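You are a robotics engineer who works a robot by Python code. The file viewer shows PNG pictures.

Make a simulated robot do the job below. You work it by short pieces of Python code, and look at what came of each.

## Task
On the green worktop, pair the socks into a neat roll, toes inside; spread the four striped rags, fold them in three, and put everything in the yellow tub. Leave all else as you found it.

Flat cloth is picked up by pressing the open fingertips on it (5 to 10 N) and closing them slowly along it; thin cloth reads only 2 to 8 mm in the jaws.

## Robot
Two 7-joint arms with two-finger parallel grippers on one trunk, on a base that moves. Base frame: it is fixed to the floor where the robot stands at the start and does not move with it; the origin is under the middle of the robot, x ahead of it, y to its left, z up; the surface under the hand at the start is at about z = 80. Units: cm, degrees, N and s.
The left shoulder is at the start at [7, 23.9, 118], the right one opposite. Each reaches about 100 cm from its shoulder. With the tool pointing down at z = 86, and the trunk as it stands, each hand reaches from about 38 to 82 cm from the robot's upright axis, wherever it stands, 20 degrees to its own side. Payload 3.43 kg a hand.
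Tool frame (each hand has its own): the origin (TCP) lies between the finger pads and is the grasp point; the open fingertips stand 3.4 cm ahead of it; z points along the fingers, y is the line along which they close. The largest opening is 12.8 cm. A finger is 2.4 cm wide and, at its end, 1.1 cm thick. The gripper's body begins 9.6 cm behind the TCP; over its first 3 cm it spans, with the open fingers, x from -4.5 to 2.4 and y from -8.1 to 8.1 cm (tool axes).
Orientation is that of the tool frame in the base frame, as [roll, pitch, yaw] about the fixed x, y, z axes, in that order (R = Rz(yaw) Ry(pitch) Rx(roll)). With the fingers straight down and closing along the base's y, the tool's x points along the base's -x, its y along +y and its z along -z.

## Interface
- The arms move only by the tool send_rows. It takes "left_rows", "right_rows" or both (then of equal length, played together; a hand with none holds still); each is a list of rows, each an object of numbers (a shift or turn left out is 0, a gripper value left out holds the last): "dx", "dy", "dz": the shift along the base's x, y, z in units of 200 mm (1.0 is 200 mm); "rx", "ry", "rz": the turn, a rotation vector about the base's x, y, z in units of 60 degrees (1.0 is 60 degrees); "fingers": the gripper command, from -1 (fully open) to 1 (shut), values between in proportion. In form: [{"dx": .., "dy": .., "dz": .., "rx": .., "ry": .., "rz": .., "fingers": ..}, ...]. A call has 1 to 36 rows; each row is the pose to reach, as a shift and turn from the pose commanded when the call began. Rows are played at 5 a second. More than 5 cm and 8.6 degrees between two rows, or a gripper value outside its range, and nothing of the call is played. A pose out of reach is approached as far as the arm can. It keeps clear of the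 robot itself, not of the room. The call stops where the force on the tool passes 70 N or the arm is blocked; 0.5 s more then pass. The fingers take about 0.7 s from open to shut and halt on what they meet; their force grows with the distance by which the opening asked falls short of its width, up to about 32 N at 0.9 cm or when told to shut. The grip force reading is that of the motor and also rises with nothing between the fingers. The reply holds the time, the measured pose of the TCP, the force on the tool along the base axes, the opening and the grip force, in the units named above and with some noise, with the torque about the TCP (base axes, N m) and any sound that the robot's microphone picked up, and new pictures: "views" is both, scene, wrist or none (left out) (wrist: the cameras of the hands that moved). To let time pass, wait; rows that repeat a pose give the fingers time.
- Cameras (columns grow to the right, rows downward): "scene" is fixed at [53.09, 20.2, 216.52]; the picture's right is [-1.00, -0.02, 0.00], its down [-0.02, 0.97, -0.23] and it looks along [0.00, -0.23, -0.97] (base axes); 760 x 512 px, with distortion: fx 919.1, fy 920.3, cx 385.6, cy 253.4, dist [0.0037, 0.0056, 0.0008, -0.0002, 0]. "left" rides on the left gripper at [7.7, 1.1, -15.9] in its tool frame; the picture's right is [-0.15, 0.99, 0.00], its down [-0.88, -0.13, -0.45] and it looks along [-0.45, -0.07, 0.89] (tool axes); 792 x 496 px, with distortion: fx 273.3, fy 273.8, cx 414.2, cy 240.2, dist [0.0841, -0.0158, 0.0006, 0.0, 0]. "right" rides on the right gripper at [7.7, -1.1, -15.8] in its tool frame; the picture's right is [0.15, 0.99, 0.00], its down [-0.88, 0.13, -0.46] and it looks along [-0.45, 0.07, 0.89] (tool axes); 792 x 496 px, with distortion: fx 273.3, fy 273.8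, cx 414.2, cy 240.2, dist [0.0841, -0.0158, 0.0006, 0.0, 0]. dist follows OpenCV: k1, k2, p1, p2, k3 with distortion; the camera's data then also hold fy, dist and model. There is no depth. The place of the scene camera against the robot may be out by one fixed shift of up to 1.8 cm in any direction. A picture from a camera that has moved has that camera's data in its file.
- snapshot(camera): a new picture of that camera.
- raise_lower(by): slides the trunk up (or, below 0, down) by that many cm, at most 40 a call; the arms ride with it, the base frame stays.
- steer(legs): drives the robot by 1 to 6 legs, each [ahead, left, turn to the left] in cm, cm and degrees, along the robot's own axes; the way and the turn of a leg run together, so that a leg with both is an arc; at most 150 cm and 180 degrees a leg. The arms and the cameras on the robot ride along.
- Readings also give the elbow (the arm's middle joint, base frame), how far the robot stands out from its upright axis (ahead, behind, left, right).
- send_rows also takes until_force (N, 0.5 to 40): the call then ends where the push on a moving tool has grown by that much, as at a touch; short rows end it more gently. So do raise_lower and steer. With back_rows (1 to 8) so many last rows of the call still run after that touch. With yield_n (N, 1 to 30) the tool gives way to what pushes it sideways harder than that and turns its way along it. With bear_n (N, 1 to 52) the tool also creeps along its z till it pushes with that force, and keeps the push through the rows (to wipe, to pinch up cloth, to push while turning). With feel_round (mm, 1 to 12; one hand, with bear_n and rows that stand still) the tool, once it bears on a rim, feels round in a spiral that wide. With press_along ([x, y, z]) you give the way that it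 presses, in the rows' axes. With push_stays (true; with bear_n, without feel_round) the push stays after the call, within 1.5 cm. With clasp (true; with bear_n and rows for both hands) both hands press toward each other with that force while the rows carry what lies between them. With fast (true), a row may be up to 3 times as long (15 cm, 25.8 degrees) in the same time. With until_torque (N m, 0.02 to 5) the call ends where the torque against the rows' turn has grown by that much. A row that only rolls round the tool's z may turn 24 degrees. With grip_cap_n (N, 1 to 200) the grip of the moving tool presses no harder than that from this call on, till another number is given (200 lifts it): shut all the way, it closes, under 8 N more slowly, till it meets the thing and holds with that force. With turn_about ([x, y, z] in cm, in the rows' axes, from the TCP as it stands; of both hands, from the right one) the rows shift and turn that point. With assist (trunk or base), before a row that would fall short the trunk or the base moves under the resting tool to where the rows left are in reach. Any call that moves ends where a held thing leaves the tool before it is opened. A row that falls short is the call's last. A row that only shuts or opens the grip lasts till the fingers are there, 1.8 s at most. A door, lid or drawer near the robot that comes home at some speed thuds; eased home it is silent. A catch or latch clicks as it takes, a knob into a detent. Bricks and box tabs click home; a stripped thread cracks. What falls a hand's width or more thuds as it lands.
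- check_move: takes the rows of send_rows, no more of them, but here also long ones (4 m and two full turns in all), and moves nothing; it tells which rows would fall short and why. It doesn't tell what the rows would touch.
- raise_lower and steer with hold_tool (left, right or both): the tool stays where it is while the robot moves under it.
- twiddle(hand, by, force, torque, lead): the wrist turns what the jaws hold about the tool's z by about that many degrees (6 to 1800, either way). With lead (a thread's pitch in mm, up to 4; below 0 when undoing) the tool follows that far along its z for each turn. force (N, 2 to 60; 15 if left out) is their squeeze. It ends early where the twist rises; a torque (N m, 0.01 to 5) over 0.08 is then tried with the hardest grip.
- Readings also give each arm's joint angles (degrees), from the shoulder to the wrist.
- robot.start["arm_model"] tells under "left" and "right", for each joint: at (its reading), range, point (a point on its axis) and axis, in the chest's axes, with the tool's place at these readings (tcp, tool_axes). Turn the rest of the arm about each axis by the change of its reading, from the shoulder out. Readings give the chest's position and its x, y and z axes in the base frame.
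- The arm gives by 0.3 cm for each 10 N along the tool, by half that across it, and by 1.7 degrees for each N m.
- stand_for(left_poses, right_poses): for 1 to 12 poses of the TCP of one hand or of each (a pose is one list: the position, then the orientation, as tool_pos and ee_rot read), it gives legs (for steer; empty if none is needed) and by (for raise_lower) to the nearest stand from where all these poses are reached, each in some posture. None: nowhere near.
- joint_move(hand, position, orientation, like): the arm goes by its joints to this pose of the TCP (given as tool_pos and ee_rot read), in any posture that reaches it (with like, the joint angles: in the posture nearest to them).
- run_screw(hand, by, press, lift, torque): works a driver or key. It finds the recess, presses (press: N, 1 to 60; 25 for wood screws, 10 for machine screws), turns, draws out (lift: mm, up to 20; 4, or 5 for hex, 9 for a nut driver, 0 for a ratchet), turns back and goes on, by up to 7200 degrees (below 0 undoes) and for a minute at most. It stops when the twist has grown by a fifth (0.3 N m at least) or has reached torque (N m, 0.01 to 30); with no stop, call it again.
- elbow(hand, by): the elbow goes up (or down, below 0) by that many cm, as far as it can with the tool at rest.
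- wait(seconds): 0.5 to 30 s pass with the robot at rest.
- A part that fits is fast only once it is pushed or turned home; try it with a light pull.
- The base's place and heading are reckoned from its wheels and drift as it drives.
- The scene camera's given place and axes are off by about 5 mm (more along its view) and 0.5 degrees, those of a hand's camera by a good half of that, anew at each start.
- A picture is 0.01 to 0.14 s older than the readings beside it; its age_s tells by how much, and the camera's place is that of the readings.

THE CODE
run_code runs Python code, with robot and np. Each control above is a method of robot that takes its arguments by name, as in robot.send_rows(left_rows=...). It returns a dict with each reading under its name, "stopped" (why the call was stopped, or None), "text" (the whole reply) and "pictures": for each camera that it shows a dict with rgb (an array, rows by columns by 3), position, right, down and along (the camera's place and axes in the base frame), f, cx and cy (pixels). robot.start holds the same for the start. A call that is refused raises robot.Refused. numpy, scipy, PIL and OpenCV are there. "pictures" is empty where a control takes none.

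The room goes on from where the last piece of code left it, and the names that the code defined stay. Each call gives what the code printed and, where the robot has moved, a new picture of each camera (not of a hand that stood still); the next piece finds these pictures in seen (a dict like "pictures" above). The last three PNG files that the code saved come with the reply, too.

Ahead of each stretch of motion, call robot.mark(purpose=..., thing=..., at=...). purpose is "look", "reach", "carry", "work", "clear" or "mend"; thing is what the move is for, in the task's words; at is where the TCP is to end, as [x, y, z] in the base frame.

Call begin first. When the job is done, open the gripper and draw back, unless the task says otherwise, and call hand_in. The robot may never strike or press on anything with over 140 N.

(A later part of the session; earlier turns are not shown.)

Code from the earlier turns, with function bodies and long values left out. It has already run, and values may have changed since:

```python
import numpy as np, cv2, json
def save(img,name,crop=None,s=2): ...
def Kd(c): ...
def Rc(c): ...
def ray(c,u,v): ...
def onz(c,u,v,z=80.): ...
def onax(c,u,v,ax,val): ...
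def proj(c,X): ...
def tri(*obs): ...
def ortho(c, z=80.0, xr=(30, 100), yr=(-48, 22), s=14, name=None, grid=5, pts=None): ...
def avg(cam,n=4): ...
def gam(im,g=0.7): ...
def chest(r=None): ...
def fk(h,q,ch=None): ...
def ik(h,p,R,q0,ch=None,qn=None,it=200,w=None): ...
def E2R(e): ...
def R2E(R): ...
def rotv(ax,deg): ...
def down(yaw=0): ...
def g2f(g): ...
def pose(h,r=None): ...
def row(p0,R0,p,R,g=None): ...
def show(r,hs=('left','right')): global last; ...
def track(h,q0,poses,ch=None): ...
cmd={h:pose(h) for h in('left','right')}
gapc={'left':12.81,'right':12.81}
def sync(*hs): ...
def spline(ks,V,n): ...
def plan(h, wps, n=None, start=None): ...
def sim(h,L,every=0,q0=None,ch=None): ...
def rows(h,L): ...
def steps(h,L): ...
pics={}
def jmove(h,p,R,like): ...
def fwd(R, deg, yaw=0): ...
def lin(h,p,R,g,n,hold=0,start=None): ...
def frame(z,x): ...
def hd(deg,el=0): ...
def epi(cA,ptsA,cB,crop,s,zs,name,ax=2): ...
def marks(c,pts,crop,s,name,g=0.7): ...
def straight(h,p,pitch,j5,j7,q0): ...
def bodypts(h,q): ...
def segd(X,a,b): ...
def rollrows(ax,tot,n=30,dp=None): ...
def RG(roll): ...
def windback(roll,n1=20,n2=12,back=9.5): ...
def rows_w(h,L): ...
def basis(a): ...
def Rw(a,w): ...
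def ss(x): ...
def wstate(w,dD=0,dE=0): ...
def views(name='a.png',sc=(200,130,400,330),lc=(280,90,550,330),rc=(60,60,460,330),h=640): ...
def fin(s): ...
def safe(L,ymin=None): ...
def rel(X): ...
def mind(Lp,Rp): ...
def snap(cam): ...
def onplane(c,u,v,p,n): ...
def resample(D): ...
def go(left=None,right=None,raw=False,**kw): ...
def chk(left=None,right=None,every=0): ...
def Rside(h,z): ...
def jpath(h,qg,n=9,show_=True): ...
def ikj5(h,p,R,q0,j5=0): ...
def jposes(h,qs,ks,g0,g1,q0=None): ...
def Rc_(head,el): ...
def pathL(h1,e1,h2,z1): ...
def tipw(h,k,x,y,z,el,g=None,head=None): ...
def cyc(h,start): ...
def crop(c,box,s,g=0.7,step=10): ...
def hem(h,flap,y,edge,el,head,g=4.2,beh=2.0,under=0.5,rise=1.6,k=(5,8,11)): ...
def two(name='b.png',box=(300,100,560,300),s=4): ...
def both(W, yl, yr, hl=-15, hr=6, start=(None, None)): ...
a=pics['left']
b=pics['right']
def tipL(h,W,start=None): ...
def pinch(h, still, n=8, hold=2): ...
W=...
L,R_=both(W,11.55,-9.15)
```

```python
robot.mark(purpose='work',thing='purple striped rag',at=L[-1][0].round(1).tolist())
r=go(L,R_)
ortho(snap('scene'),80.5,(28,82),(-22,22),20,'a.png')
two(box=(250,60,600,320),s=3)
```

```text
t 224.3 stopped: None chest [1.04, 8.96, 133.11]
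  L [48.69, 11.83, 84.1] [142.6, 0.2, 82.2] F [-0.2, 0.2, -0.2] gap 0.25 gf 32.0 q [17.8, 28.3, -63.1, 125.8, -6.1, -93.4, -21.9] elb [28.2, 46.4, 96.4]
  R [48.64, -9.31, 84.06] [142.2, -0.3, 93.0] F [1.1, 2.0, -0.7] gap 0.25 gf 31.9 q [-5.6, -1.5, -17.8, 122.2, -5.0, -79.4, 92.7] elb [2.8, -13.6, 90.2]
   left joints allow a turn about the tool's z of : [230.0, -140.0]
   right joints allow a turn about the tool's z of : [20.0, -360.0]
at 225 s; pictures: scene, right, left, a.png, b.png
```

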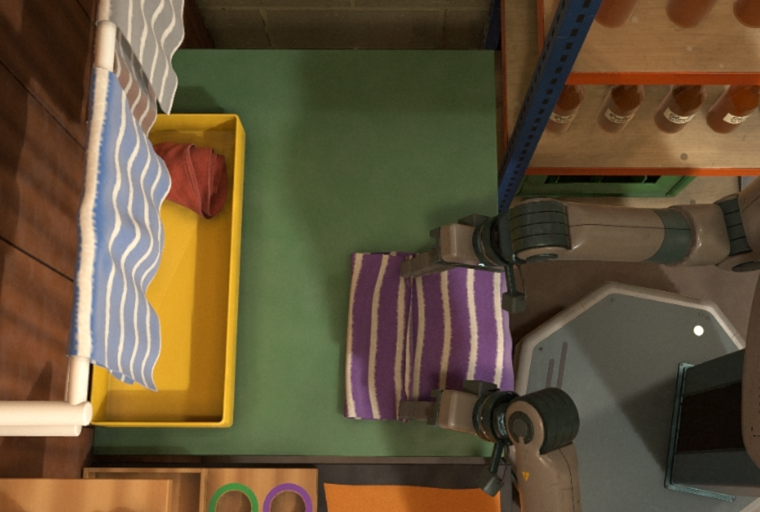

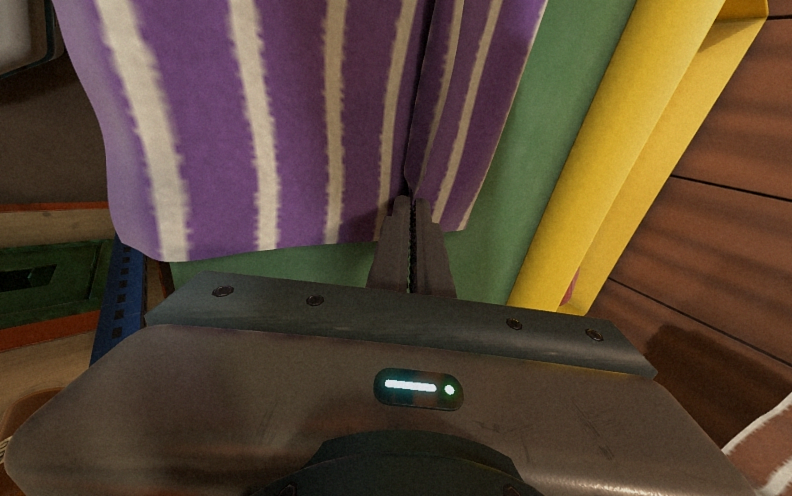

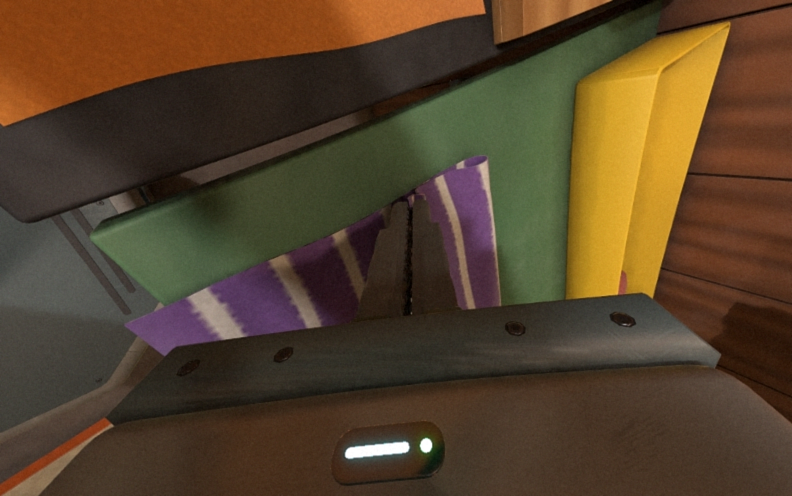

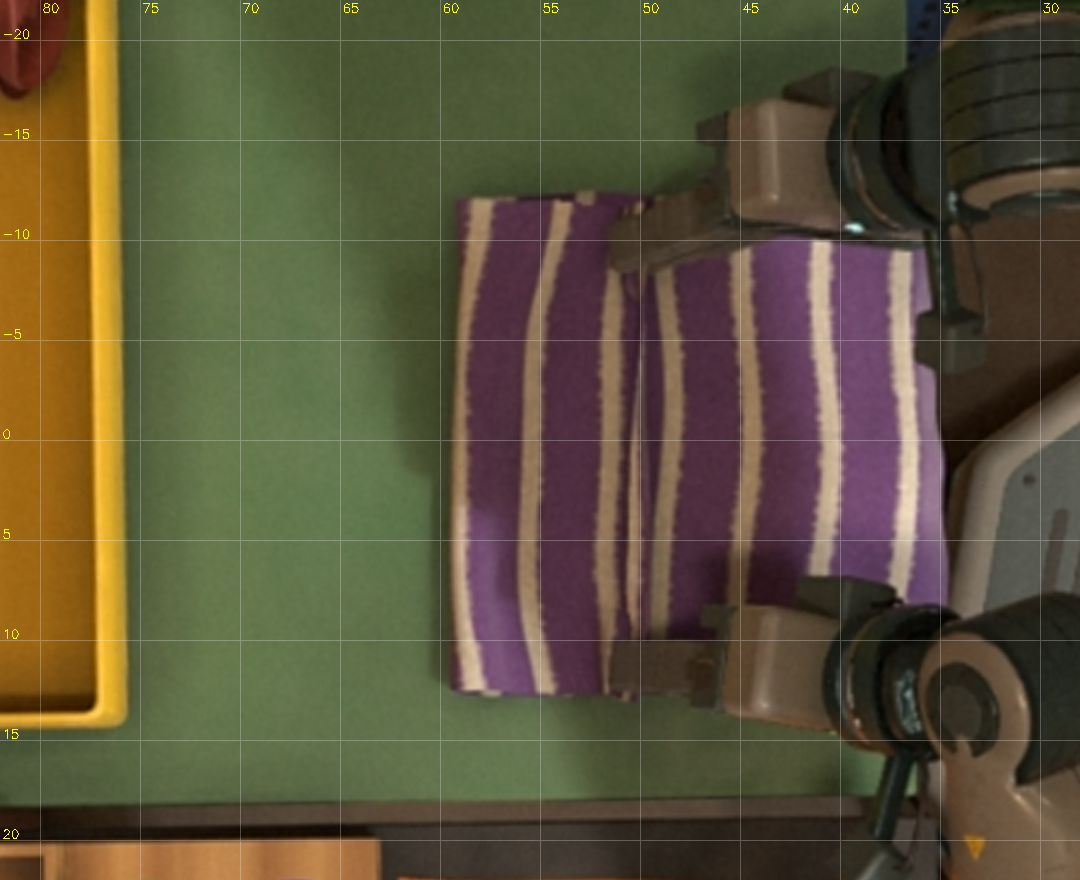

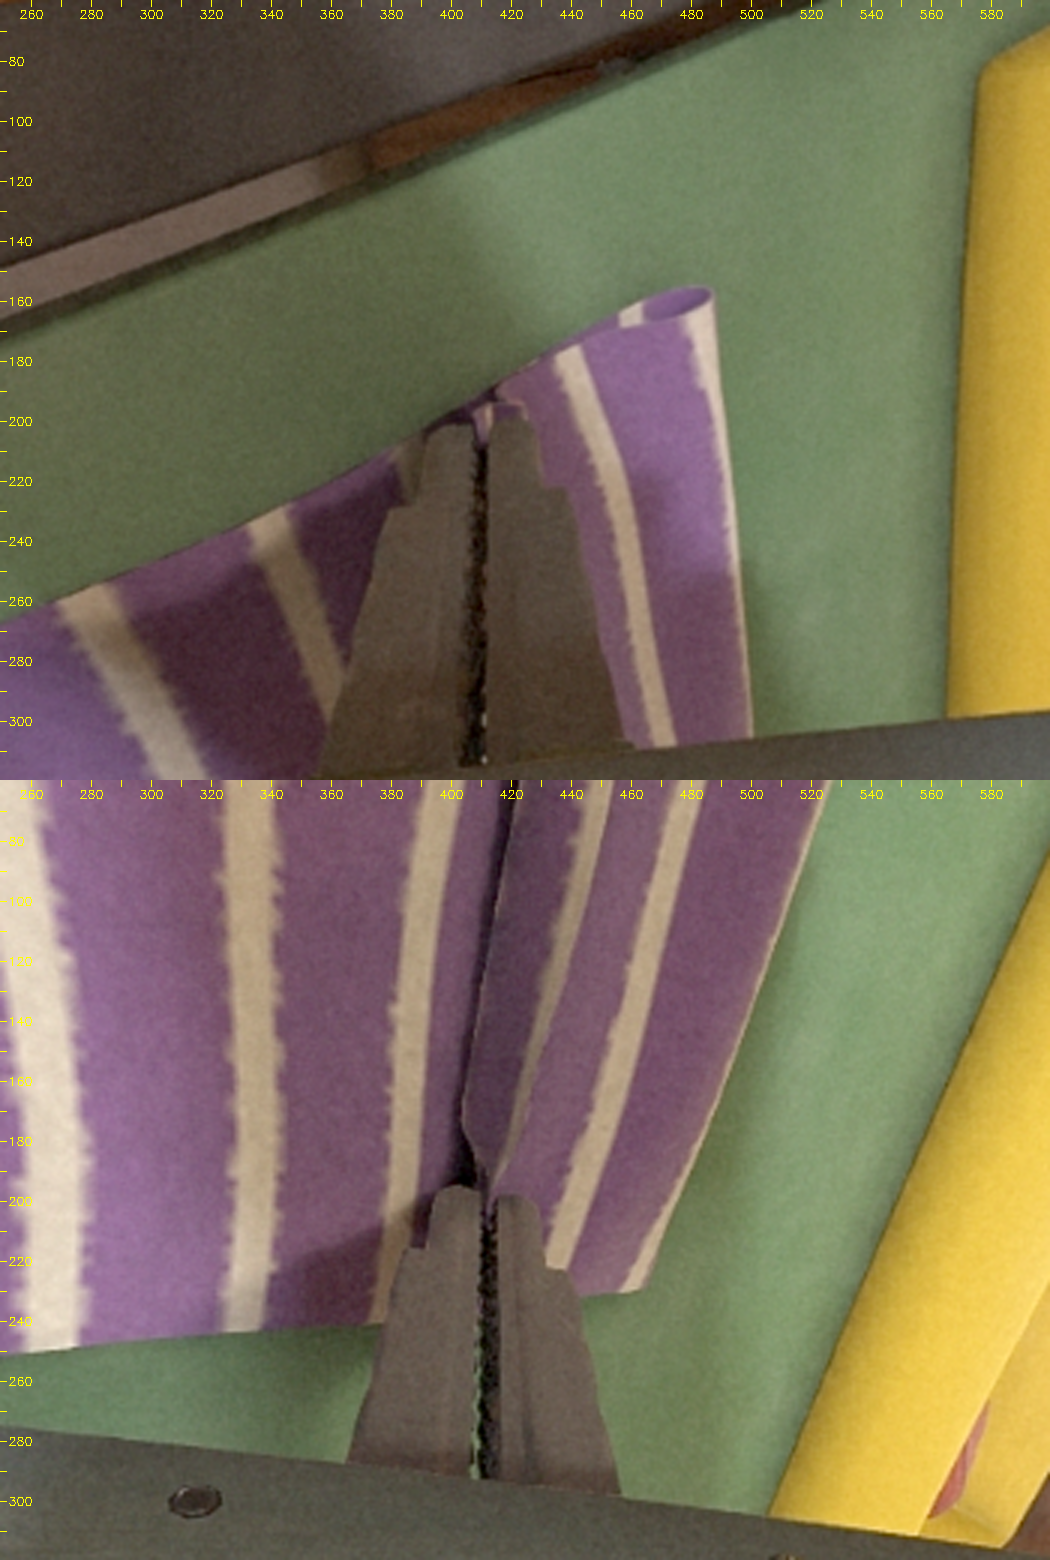

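```python
W=[(2,51.8,82.4,-52,3.0,-8,3),(4,49.6,82.7,-52,3.2,-8,3),(7,49.6,85.6,-58,3.6,-7,3),(13,57.8,84.2,-86,4.0,-2,1),(16,58,80.5,-92.5,4.0,0,0)]
L,R_=both(W,11.2,-9.6)
sim('left',L,3); sim('right',R_,3); chk(L,R_)
# second fold and clamp, for reach only
W=[(2,56,82,-88,0,0,0),(5,53,85.3,-72,0,-2,1),(9,46.5,86.4,-56,0,-4,2),(13,40.5,84.4,-42,0,-6,2),(16,37.6,82,-35,0,-6,2),(20,33,80,-28,6,-6,2),(24,36,79.5,-25,6,-6,2)]
L2,R2=both(W,11.2,-9.6,start=(L[-1],R_[-1]))
sim('left',L+L2,4); sim('right',R_+R2,4)
k=robot.check_move(left_rows=rows('left',(L+L2)[3::2]),right_rows=rows('right',(R_+R2)[3::2])); print(k['text'])
```

```text
0 [49.3 11.7 84.7] [ 18.8  28.1 -62.7 125.1  -5.4 -93.1 -22.5] 0.0 [28.6 46.2 96.6]
    3 [47.5 11.5 85.4] [ 17.8  27.7 -63.6 127.7  -7.  -95.7 -22.2] 0.0 [27.9 46.  96.3]
    6 [47.8 11.4 88.5] [  21.2   25.5  -59.2  130.4    2.7 -104.5  -24.3] 0.0 [30.2 44.2 96.7]
    9 [52.6 11.3 88.3] [  27.4   22.2  -49.8  119.4   21.6 -108.4  -28.1] 0.0 [34.3 41.4 98.1]
    12 [57.6 11.2 87.6] [  34.    18.2  -43.5  102.5   35.  -111.   -33.1] 0.0 [ 38.3  38.  100.2]
    15 [58.1 11.2 83.9] [  34.    16.5  -42.6   93.1   37.6 -108.7  -35.2] 0.0 [ 38.3  36.8 100. ]
 sim left err 0 margins [ 84.  40.  83.  14. 126.   4. 137.] q end [  34.    16.5  -42.6   93.1   37.6 -108.7  -35.2] elb end [ 38.3  36.8 100. ] elb y 36.8 46.2 zmin 96.3
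    0 [49.3 -9.5 84.7] [ -4.   -1.7 -17.6 121.4  -4.9 -80.3  92.5] 0.0 [  3.8 -13.6  90.3]
    3 [47.5 -9.7 85.4] [ -5.9  -1.2 -17.7 124.7  -5.  -81.5  92.4] 0.0 [  2.3 -13.8  90.3]
    6 [47.8 -9.7 88.5] [ -0.1  -3.3 -17.3 126.8  -4.9 -95.8  91.5] 0.0 [  6.8 -13.   90.5]
    9 [52.6 -9.6 88.3] [  13.    -7.   -15.1  113.4   -4.5 -109.8   91.3] 0.0 [ 16.7 -12.   92.6]
    12 [57.6 -9.6 87.6] [  25.4  -11.3  -10.6   93.6   -6.4 -115.    90.1] 0.92 [ 25.3 -10.6  96.8]
    15 [58.1 -9.6 83.9] [  27.5  -13.7   -6.6   82.9   -9.7 -114.5   88.6] 0.0 [26.8 -9.3 97.9]
 sim right err 0.92 margins [ 60.   9. 129.  17. 154.   0.  80.] q end [  27.5  -13.7   -6.6   82.9   -9.7 -114.5   88.6] elb end [26.8 -9.3 97.9] elb y -13.8 -9.3 zmin 90.3
 steps left 16 (np.float64(2.26), np.float64(5.61))
 sim left err 0 margins [ 84.  40.  83.  14. 126.   4. 137.] q end [  34.    16.5  -42.6   93.1   37.6 -108.7  -35.2] elb end [ 38.3  36.8 100. ] elb y 36.8 46.2 zmin 96.3
 steps right 16 (np.float64(2.26), np.float64(5.54))
 sim right err 0.92 margins [ 60.   9. 129.  17. 154.   0.  80.] q end [  27.5  -13.7   -6.6   82.9   -9.7 -114.5   88.6] elb end [26.8 -9.3 97.9] elb y -13.8 -9.3 zmin 90.3
 check: every row is in reach
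    0 [49.3 11.7 84.7] [ 18.8  28.1 -62.7 125.1  -5.4 -93.1 -22.5] 0.0 [28.6 46.2 96.6]
    4 [47.6 11.5 86.3] [ 18.6  27.3 -62.8 128.7  -5.2 -97.8 -22.8] 0.0 [28.4 45.7 96.3]
    8 [50.3 11.3 88.4] [  24.7   23.6  -53.3  124.9   14.6 -107.3  -26.3] 0.0 [32.6 42.6 97.4]
    12 [57.6 11.2 87.6] [  34.    18.2  -43.5  102.5   35.  -111.   -33.1] 0.0 [ 38.3  38.  100.2]
    16 [57.2 11.2 84.5] [  33.    17.1  -42.9   96.7   36.5 -109.4  -33.6] 0.0 [37.8 37.3 99.7]
    20 [51.9 11.2 88.5] [  27.3   21.6  -50.1  120.2   20.9 -110.4  -25.1] 0.0 [34.2 40.9 98. ]
    24 [44.6 11.3 89.2] [  20.2   24.5  -64.   134.1   -3.4 -109.6  -19.4] 0.0 [29.3 43.5 96. ]
    28 [38.  11.5 86.7] [  12.3   27.   -80.1  134.3  -31.9 -103.   -13.7] 0.0 [23.4 46.1 94.6]
    32 [33.4 11.5 83.2] [  6.5  27.1 -88.3 126.3 -50.2 -98.2  -5.8] 0.0 [19.1 46.9 93.8]
    36 [30.4 11.5 81.4] [  3.4  26.3 -92.4 119.7 -60.7 -97.2  -0. ] 0.01 [16.7 46.8 93.4]
    39 [32.9 11.5 80.9] [  5.4  26.8 -91.5 117.8 -60.1 -95.4   1.5] 0.0 [18.1 46.9 93.6]
 sim left err 0.01 margins [ 69.  40.  55.   8. 103.   4. 137.] q end [  5.4  26.8 -91.5 117.8 -60.1 -95.4   1.5] elb end [18.1 46.9 93.6] elb y 36.8 46.9 zmin 93.4
    0 [49.3 -9.5 84.7] [ -4.   -1.7 -17.6 121.4  -4.9 -80.3  92.5] 0.0 [  3.8 -13.6  90.3]
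    4 [47.5 -9.7 86.3] [ -4.8  -1.6 -17.6 125.6  -5.  -84.6  92.2] 0.0 [  3.1 -13.6  90.3]
    8 [50.3 -9.7 88.4] [   7.6   -5.6  -16.1  119.9   -4.6 -105.2   91.2] 0.0 [ 12.7 -12.4  91.4]
    12 [57.6 -9.6 87.6] [  25.4  -11.3  -10.6   93.6   -6.4 -115.    90.1] 0.92 [ 25.3 -10.6  96.8]
    16 [57.2 -9.6 84.5] [  25.5  -13.8   -6.9   87.2  -10.2 -115.    87.9] 0.09 [25.6 -9.  97.2]
    20 [51.9 -9.6 88.5] [  11.1  -13.2  -10.   114.6  -11.3 -109.6   84.3] 0.0 [16.1 -7.6 93. ]
    24 [44.6 -9.7 89.2] [ -6.8  -9.4 -13.3 132.4  -8.9 -93.5  83.7] 0.0 [ 2.8 -7.9 90.9]
    28 [38.  -9.7 86.7] [-26.5  -3.2 -14.6 136.1  -6.6 -63.   85.9] 0.0 [-12.1  -9.8  93.5]
    32 [33.4 -9.7 83.2] [-37.9   0.7 -13.9 130.4  -6.3 -36.4  88.1] 0.0 [-20.1 -11.3  97.3]
    36 [30.4 -9.7 81.4] [-43.2   2.1 -12.9 125.   -6.6 -19.4  89.2] 0.01 [-23.5 -11.9  99.7]
    39 [32.9 -9.7 80.9] [-39.8   1.6 -13.  122.3  -6.4 -18.2  89.3] 0.0 [-21.5 -11.9  98.2]
 sim right err 0.92 margins [ 22.   8. 129.   7. 152.   0.  80.] q end [-39.8   1.6 -13.  122.3  -6.4 -18.2  89.3] elb end [-21.5 -11.9  98.2] elb y -13.8 -7.6 zmin 90.3
every row is in reach
at 225 s; pictures: scene
```

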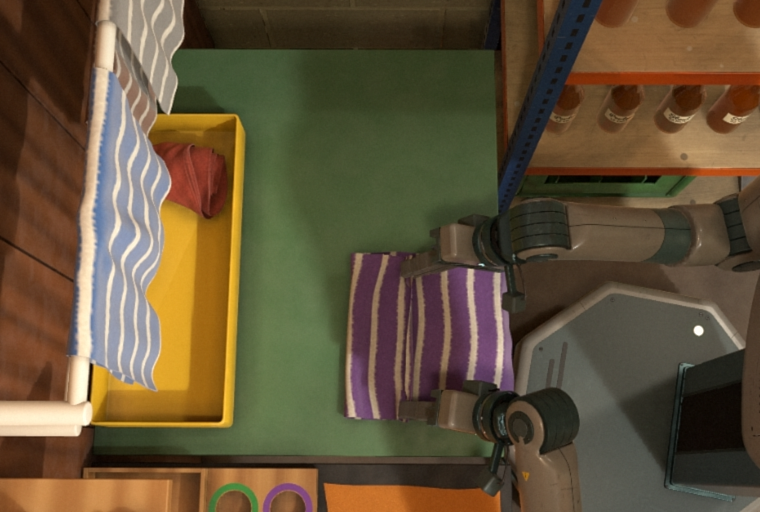

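```python
c0,C0=chest()
keys={'farpinch':(71,80.3,-92.5),'foldpinch':(58,80.3,-92.5),'foldhover':(58,83,-88),'tubfar':(91,96,-30),'tubfar2':(88,88,-50),'tubend':(82,83,-60),'hem':(84,108,33)}
for dz in(0,4,7):
    ch=(c0+[0,0,dz],C0); print('dz',dz)
    for nm,(x,z,el) in keys.items():
        out=[]
        for h,y,hh,q0 in(('left',11.3,-6,[34,16,-42,93,37,-108,-35]),('right',-9.3,2,[27,-10,-12,83,0,-100,90])):
            _,p,R,_=tipw(h,0,x,y,z,el,0,hh); q,e,el_=ik(h,p,R,q0,ch); out.append((q[[3,5]].tolist(),e))
        print('  ',nm,out)
```

```text
dz 0
   farpinch [([62.6, -97.6], 0.0), ([40.9, -94.9], 0.0)]
   foldpinch [([92.9, -108.0], 0.0), ([82.6, -114.7], 0.0)]
   foldhover [([99.6, -109.6], 0.0), ([90.0, -115.0], 0.4)]
   tubfar [([79.0, -57.8], 0.0), ([62.6, -45.2], 0.0)]
   tubfar2 [([70.1, -66.6], 0.01), ([50.6, -58.6], 0.0)]
   tubend [([72.7, -73.9], 0.0), ([55.3, -69.0], 0.0)]
   hem [([71.0, -59.2], 0.01), ([55.8, 36.0], 0.01)]
dz 4
   farpinch [([56.8, -92.1], 0.0), ([30.8, -86.4], 0.0)]
   foldpinch [([88.4, -102.7], 0.0), ([77.9, -108.7], 0.0)]
   foldhover [([95.6, -104.3], 0.0), ([86.0, -110.3], 0.0)]
   tubfar [([74.6, -53.0], 0.0), ([57.3, -39.2], 0.0)]
   tubfar2 [([65.1, -61.3], 0.0), ([43.7, -51.8], 0.0)]
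   tubend [([67.5, -68.5], 0.0), ([48.6, -62.2], 0.0)]
   hem [([63.1, -62.1], 0.0), ([45.7, 44.3], 0.0)]
dz 7
   farpinch [([51.5, -87.7], 0.01), ([12.7, -74.2], 0.01)]
   foldpinch [([84.6, -98.6], 0.0), ([73.8, -104.0], 0.0)]
   foldhover [([92.2, -100.3], 0.0), ([82.4, -105.7], 0.0)]
   tubfar [([70.7, -49.2], 0.0), ([52.4, -34.2], 0.0)]
   tubfar2 [([60.7, -57.0], 0.0), ([36.6, -45.7], 0.0)]
   tubend [([62.9, -64.0], 0.0), ([42.0, -56.4], 0.0)]
   hem [([56.1, -64.7], 0.0), ([35.1, 52.1], 0.0)]
at 225 s; pictures: none, as the robot has not moved
```

```python
robot.mark(purpose='clear',thing='purple striped rag',at=[47.5,11.5,88.6])
L,R_=both([(2,51.8,82.3,-52,3.0,-8,3),(5,49.2,82.6,-52,3.2,-8,3)],11.45,-9.3)
r=go(L,R_)
r=robot.raise_lower(by=3.3); show(r); sync()
ortho(snap('scene'),80.5,(28,82),(-22,22),20,'a.png')
two(box=(250,60,600,320),s=3)
```

```text
t 226.8 stopped: None chest [1.02, 8.96, 133.11]
  L [47.01, 11.75, 84.94] [142.3, 0.2, 82.1] F [-0.3, 0.7, 0.2] gap 3.04 gf 0.0 q [16.8, 28.0, -63.9, 128.5, -7.9, -95.8, -21.8] elb [27.4, 46.3, 96.0]
  R [46.96, -9.47, 84.89] [141.9, -0.3, 93.0] F [0.4, 1.6, -0.9] gap 3.25 gf 0.1 q [-7.6, -1.3, -17.7, 125.5, -5.2, -80.3, 92.3] elb [1.2, -13.5, 90.3]
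   left joints allow a turn about the tool's z of : [230.0, -140.0]
   right joints allow a turn about the tool's z of : [20.0, -360.0]
t 227.8 stopped: None chest [1.01, 8.97, 136.34]
  L [46.97, 11.78, 88.21] [142.3, 0.2, 82.2] F [-0.7, -0.1, -0.2] gap 3.04 gf 0.2 q [16.8, 28.1, -64.0, 128.6, -7.9, -95.9, -21.7] elb [27.5, 46.3, 99.3]
  R [46.94, -9.48, 88.16] [141.9, -0.3, 93.0] F [0.3, 1.2, -2.2] gap 3.25 gf 0.0 q [-7.4, -0.9, -18.0, 125.6, -5.2, -80.6, 92.7] elb [1.3, -13.8, 93.5]
at 228 s; pictures: scene, right, left, a.png, b.png
```

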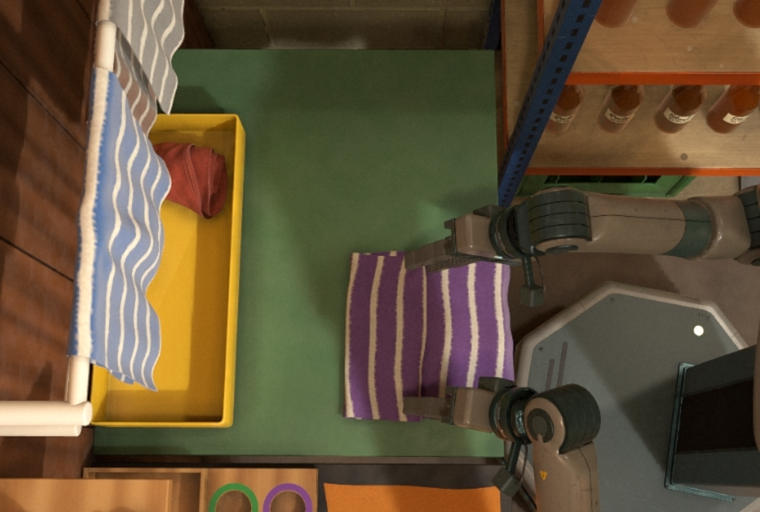

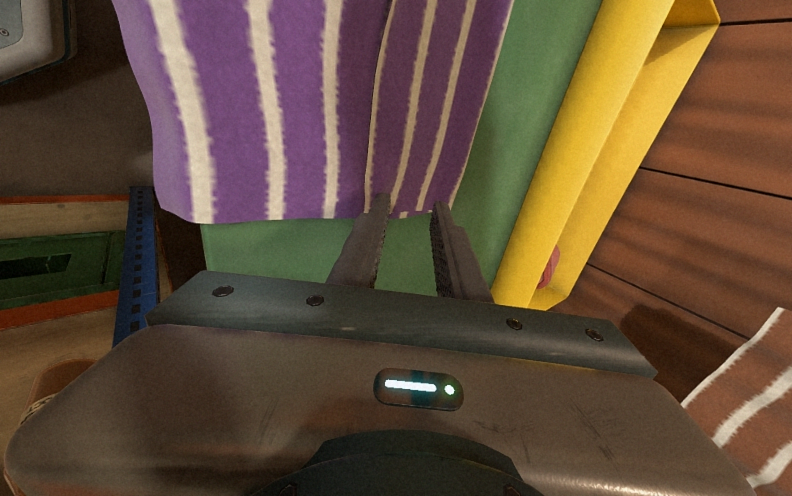

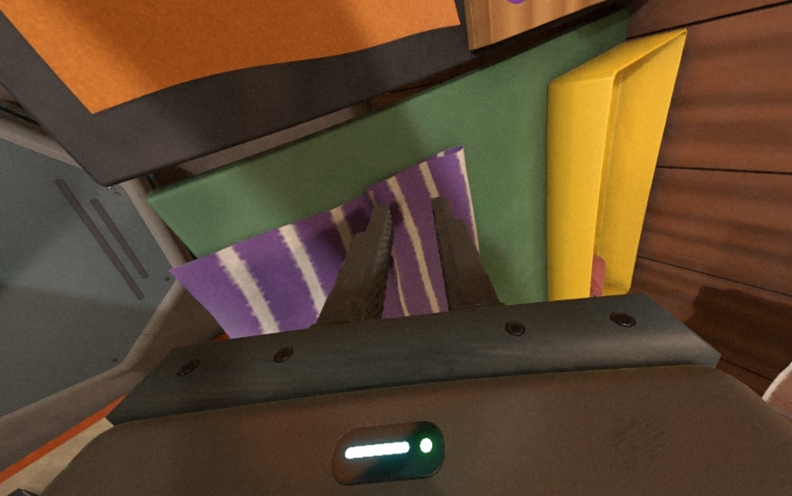

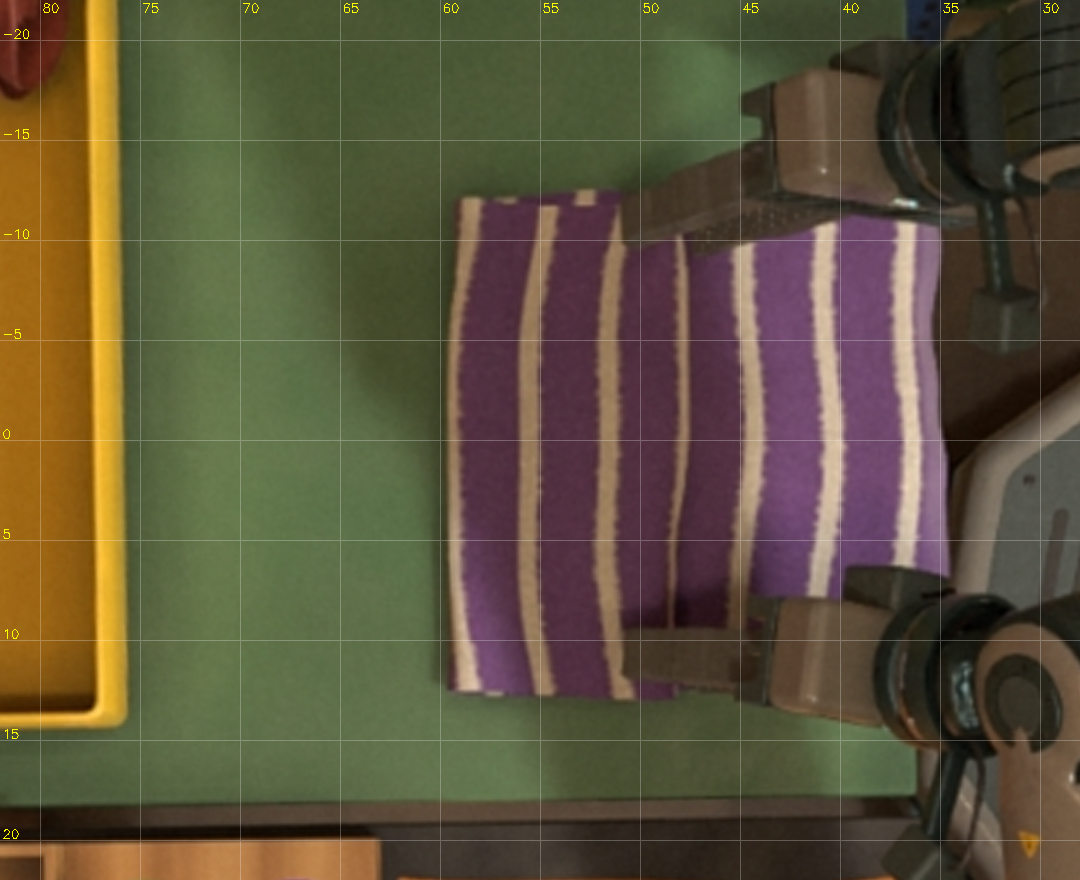

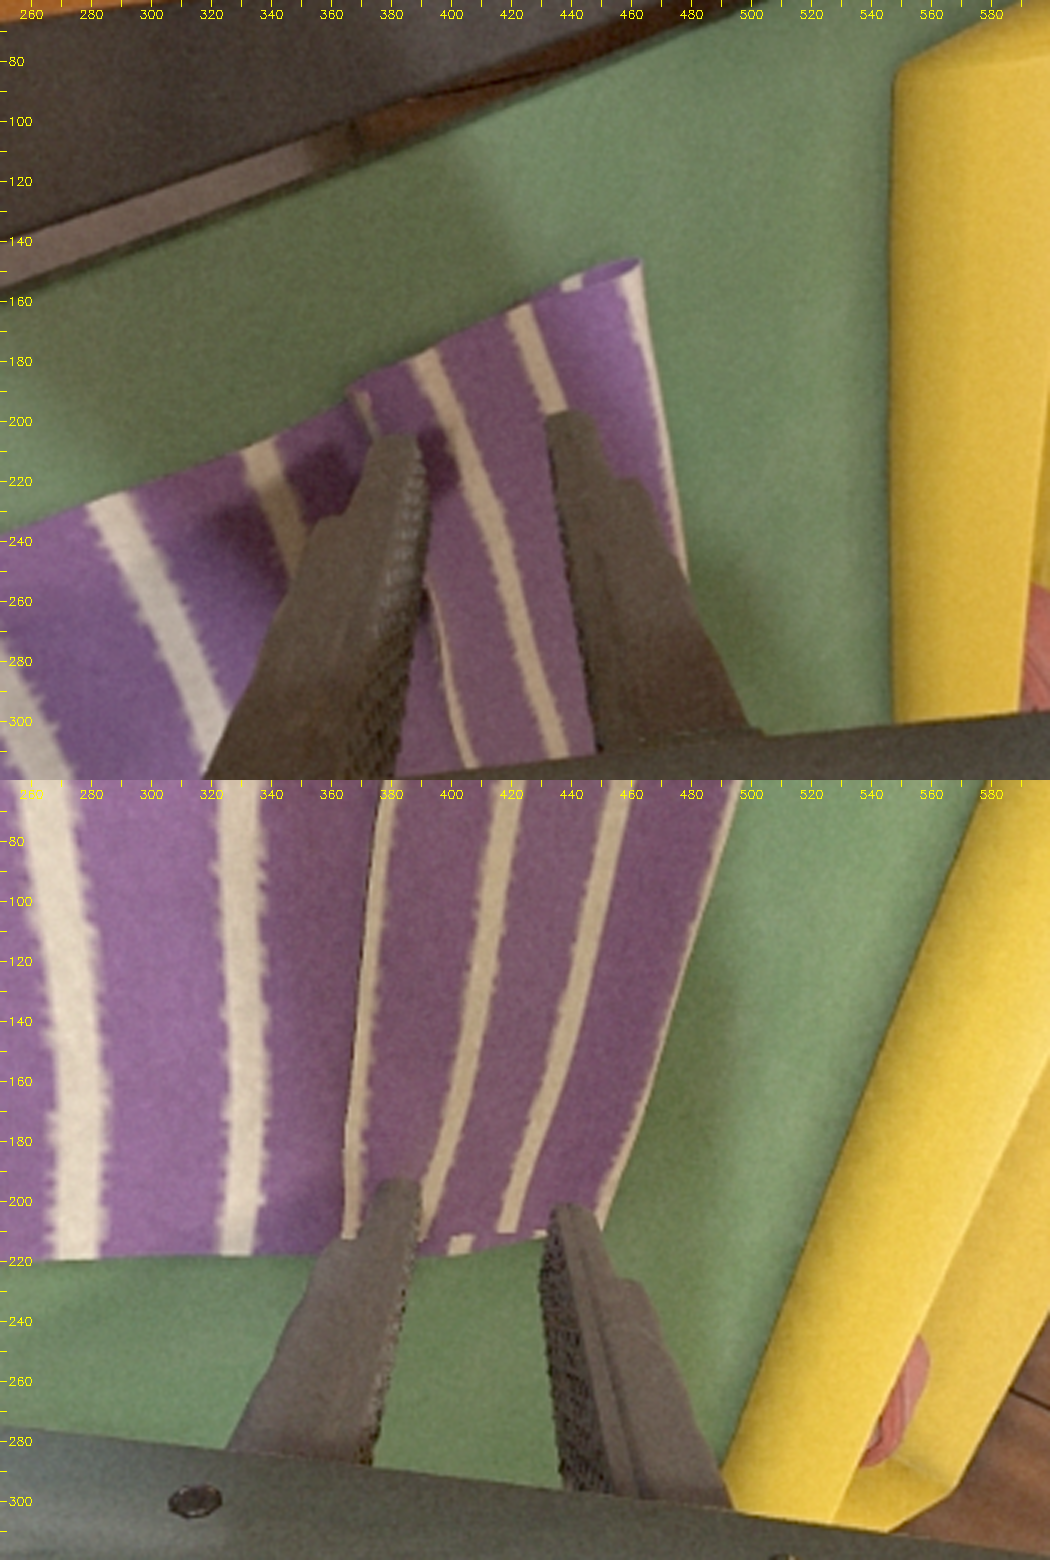

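```python
L=tipL('left',[(7,57.2,11.0,83.6,-84,3.8,-3),(11,58.25,10.9,80.65,-93,3.8,-1)]); R_=tipL('right',[(7,57.0,-10.0,83.6,-84,3.8,3),(11,57.95,-10.1,80.65,-93,3.8,3)])
chk(L,R_)
robot.mark(purpose='reach',thing='purple striped rag',at=L[-1][0].round(1).tolist())
r=go(L,R_)
r=go([L[-1]]*2+pinch('left',-1),[R_[-1]]*2+pinch('right',-1),bear_n=7)
ortho(snap('scene'),80.5,(28,82),(-22,22),20,'a.png')
two(box=(300,120,540,280),s=4)
```

```text
steps left 11 (np.float64(1.85), np.float64(5.7))
 sim left err 0 margins [ 84.  40.  85.  17. 126.  11. 136.] q end [  34.5   16.9  -46.1   88.5   38.5 -103.4  -36.3] elb end [ 38.5  36.9 103.4] elb y 36.9 45.9 zmin 99.6
 steps right 11 (np.float64(1.82), np.float64(5.72))
 sim right err 0 margins [ 62.  14. 129.  21. 159.   4.  80.] q end [  27.5   -8.6  -12.6   79.    -1.6 -110.8   91.5] elb end [ 26.4 -12.7 100.5] elb y -13.6 -12.7 zmin 93.5
 check: every row is in reach
t 230.6 stopped: None chest [1.3, 8.94, 136.33]
  L [58.46, 10.89, 84.08] [-176.9, 0.3, 88.7] F [-0.5, -0.3, 0.7] gap 3.65 gf 0.1 q [33.9, 17.2, -45.7, 90.4, 38.4, -104.1, -36.0] elb [38.4, 37.2, 103.1]
  R [58.14, -10.08, 84.08] [-176.6, 0.0, 93.1] F [-0.4, -0.3, -0.4] gap 3.86 gf 0.1 q [26.8, -8.9, -12.3, 80.7, -2.3, -112.0, 91.0] elb [26.3, -12.5, 100.1]
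   left joints allow a turn about the tool's z of : [150.0, -160.0]
   right joints allow a turn about the tool's z of : [10.0, -310.0]
t 233.2 stopped: None chest [1.18, 8.95, 136.34]
  L [56.66, 10.85, 83.6] [-177.3, 0.4, 88.9] F [1.3, -1.6, 6.6] gap 0.27 gf 31.8 q [32.0, 17.7, -46.1, 93.2, 37.5, -104.2, -34.3] elb [37.3, 37.7, 102.4]
  R [56.33, -10.1, 83.63] [-177.1, 0.0, 93.1] F [1.4, 2.0, 6.9] gap 0.55 gf 5.9 q [24.1, -8.6, -12.5, 84.4, -2.7, -112.5, 90.8] elb [24.5, -12.4, 99.1]
   left_mean force : [1.35, -1.74, 6.46]
   right_mean force : [1.28, 1.69, 6.07]
   left joints allow a turn about the tool's z of : [160.0, -150.0]
   right joints allow a turn about the tool's z of : [0.0, -310.0]
at 233 s; pictures: scene, right, left, a.png, b.png
```

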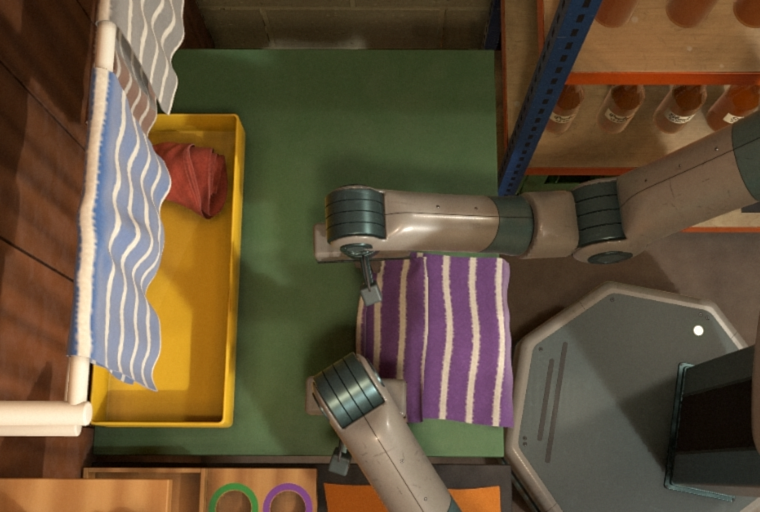

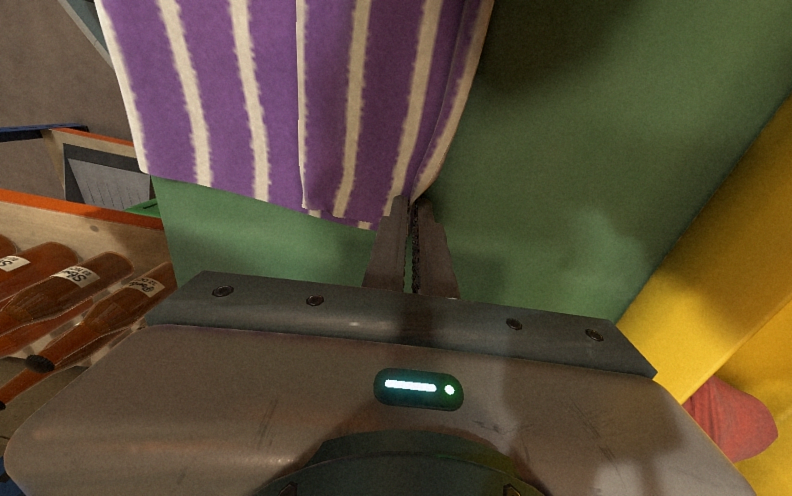

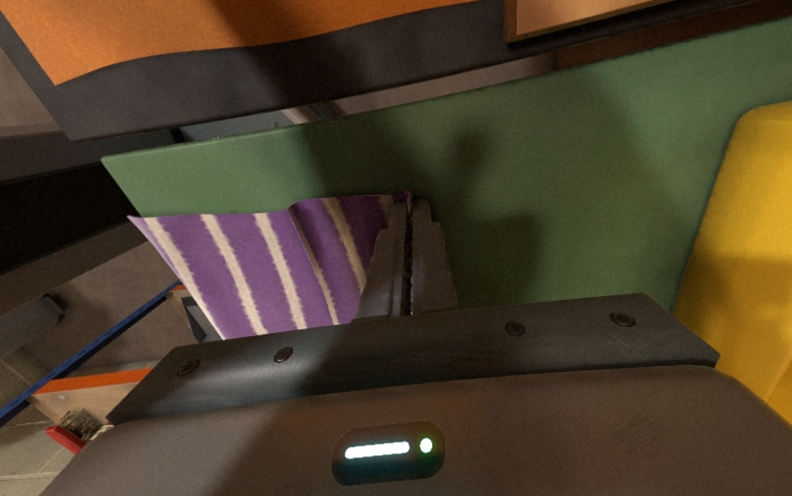

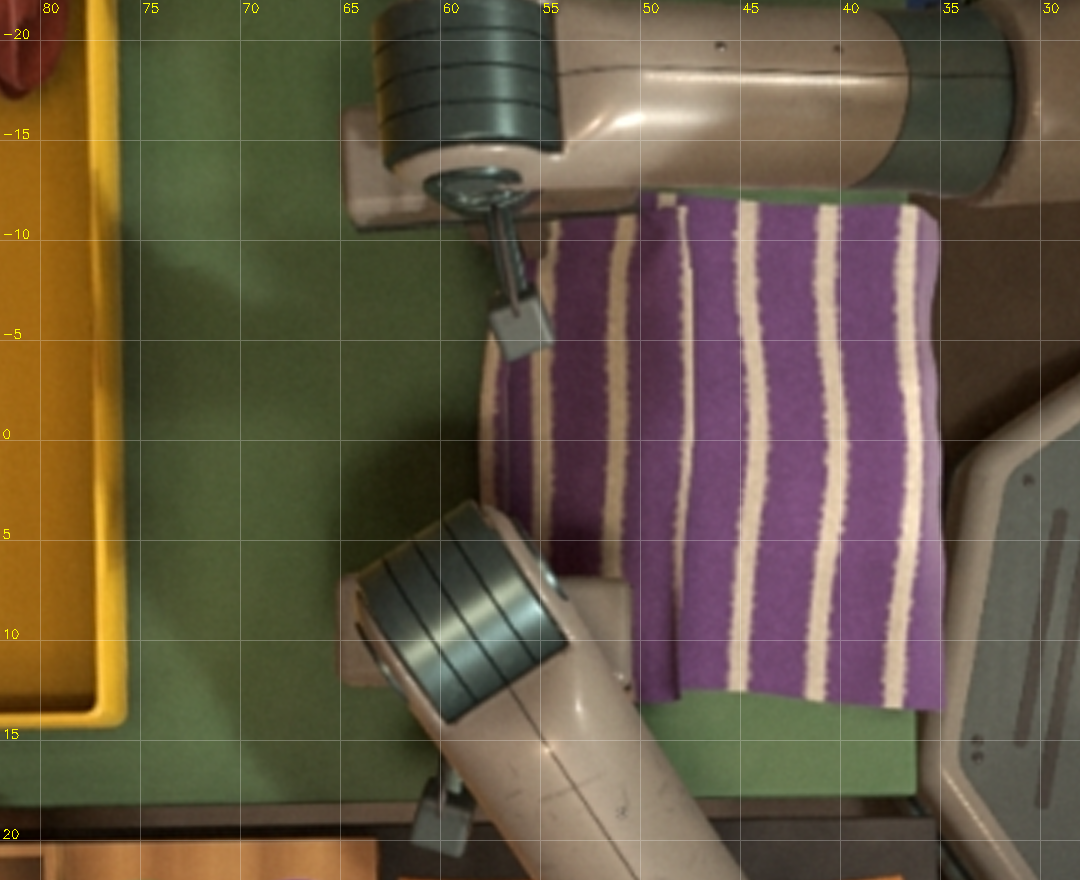

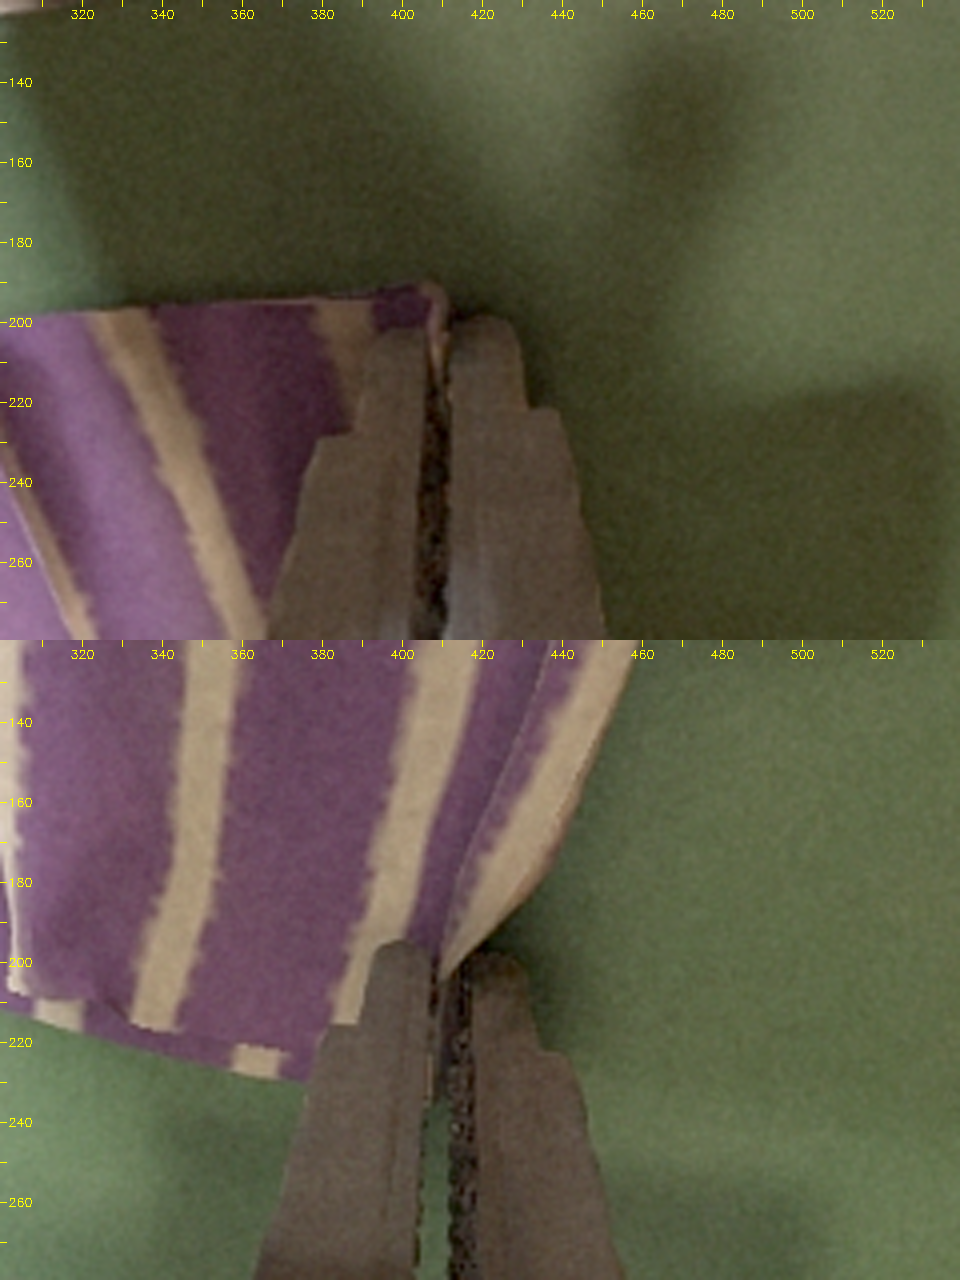

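```python
W=[(2,55.9,82.2,-88,0,-1,3),(5,53,85.4,-74,0,-2,3),(9,46.5,86.8,-58,0,-4,3),(13,40.3,84.8,-44,0,-6,3),(17,37.1,82.3,-35,0,-6,3)]
L,R_=both(W,10.95,-10.05)
chk(L,R_); ok=safe(R_)
if ok>1.5:
    robot.mark(purpose='work',thing='purple striped rag',at=L[-1][0].round(1).tolist())
    r=go(L,R_)
    ortho(snap('scene'),81,(24,62),(-22,22),22,'a.png')
    two(box=(250,60,600,320),s=3)
```

```text
steps left 17 (np.float64(1.99), np.float64(5.12))
 sim left err 0 margins [ 72.  41.  61.  12. 117.   9. 138.] q end [  6.4  27.  -86.3 123.5 -47.1 -95.4  -4.5] elb end [19.2 46.8 97. ] elb y 38.0 46.8 zmin 97.0
 steps right 17 (np.float64(1.99), np.float64(5.08))
 sim right err 0 margins [ 32.  14. 129.  11. 154.   3.  76.] q end [-34.4   6.1 -16.9 127.4  -9.8 -38.1  96.4] elb end [-18.5 -15.6  99.3] elb y -15.6 -12.4 zmin 93.5
 check: every row is in reach
 shelf clearance 13.1 elbow end [-18.5 -15.6  99.3]
t 238.3 stopped: None chest [0.85, 8.96, 136.36]
  L [34.27, 11.35, 83.89] [125.2, -0.2, 84.3] F [0.1, -0.1, 1.0] gap 0.27 gf 32.2 q [5.9, 26.9, -86.0, 123.1, -47.4, -95.3, -4.5] elb [19.0, 46.8, 97.0]
  R [34.19, -10.3, 83.93] [125.4, 0.3, 92.9] F [0.3, 2.9, -0.8] gap 0.29 gf 32.1 q [-34.8, 5.9, -16.7, 127.2, -10.0, -37.8, 96.1] elb [-18.6, -15.4, 99.49]
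   left joints allow a turn about the tool's z of : [190.0, -220.0]
   right joints allow a turn about the tool's z of : [50.0, -360.0]
at 238 s; pictures: scene, right, left, a.png, b.png
```

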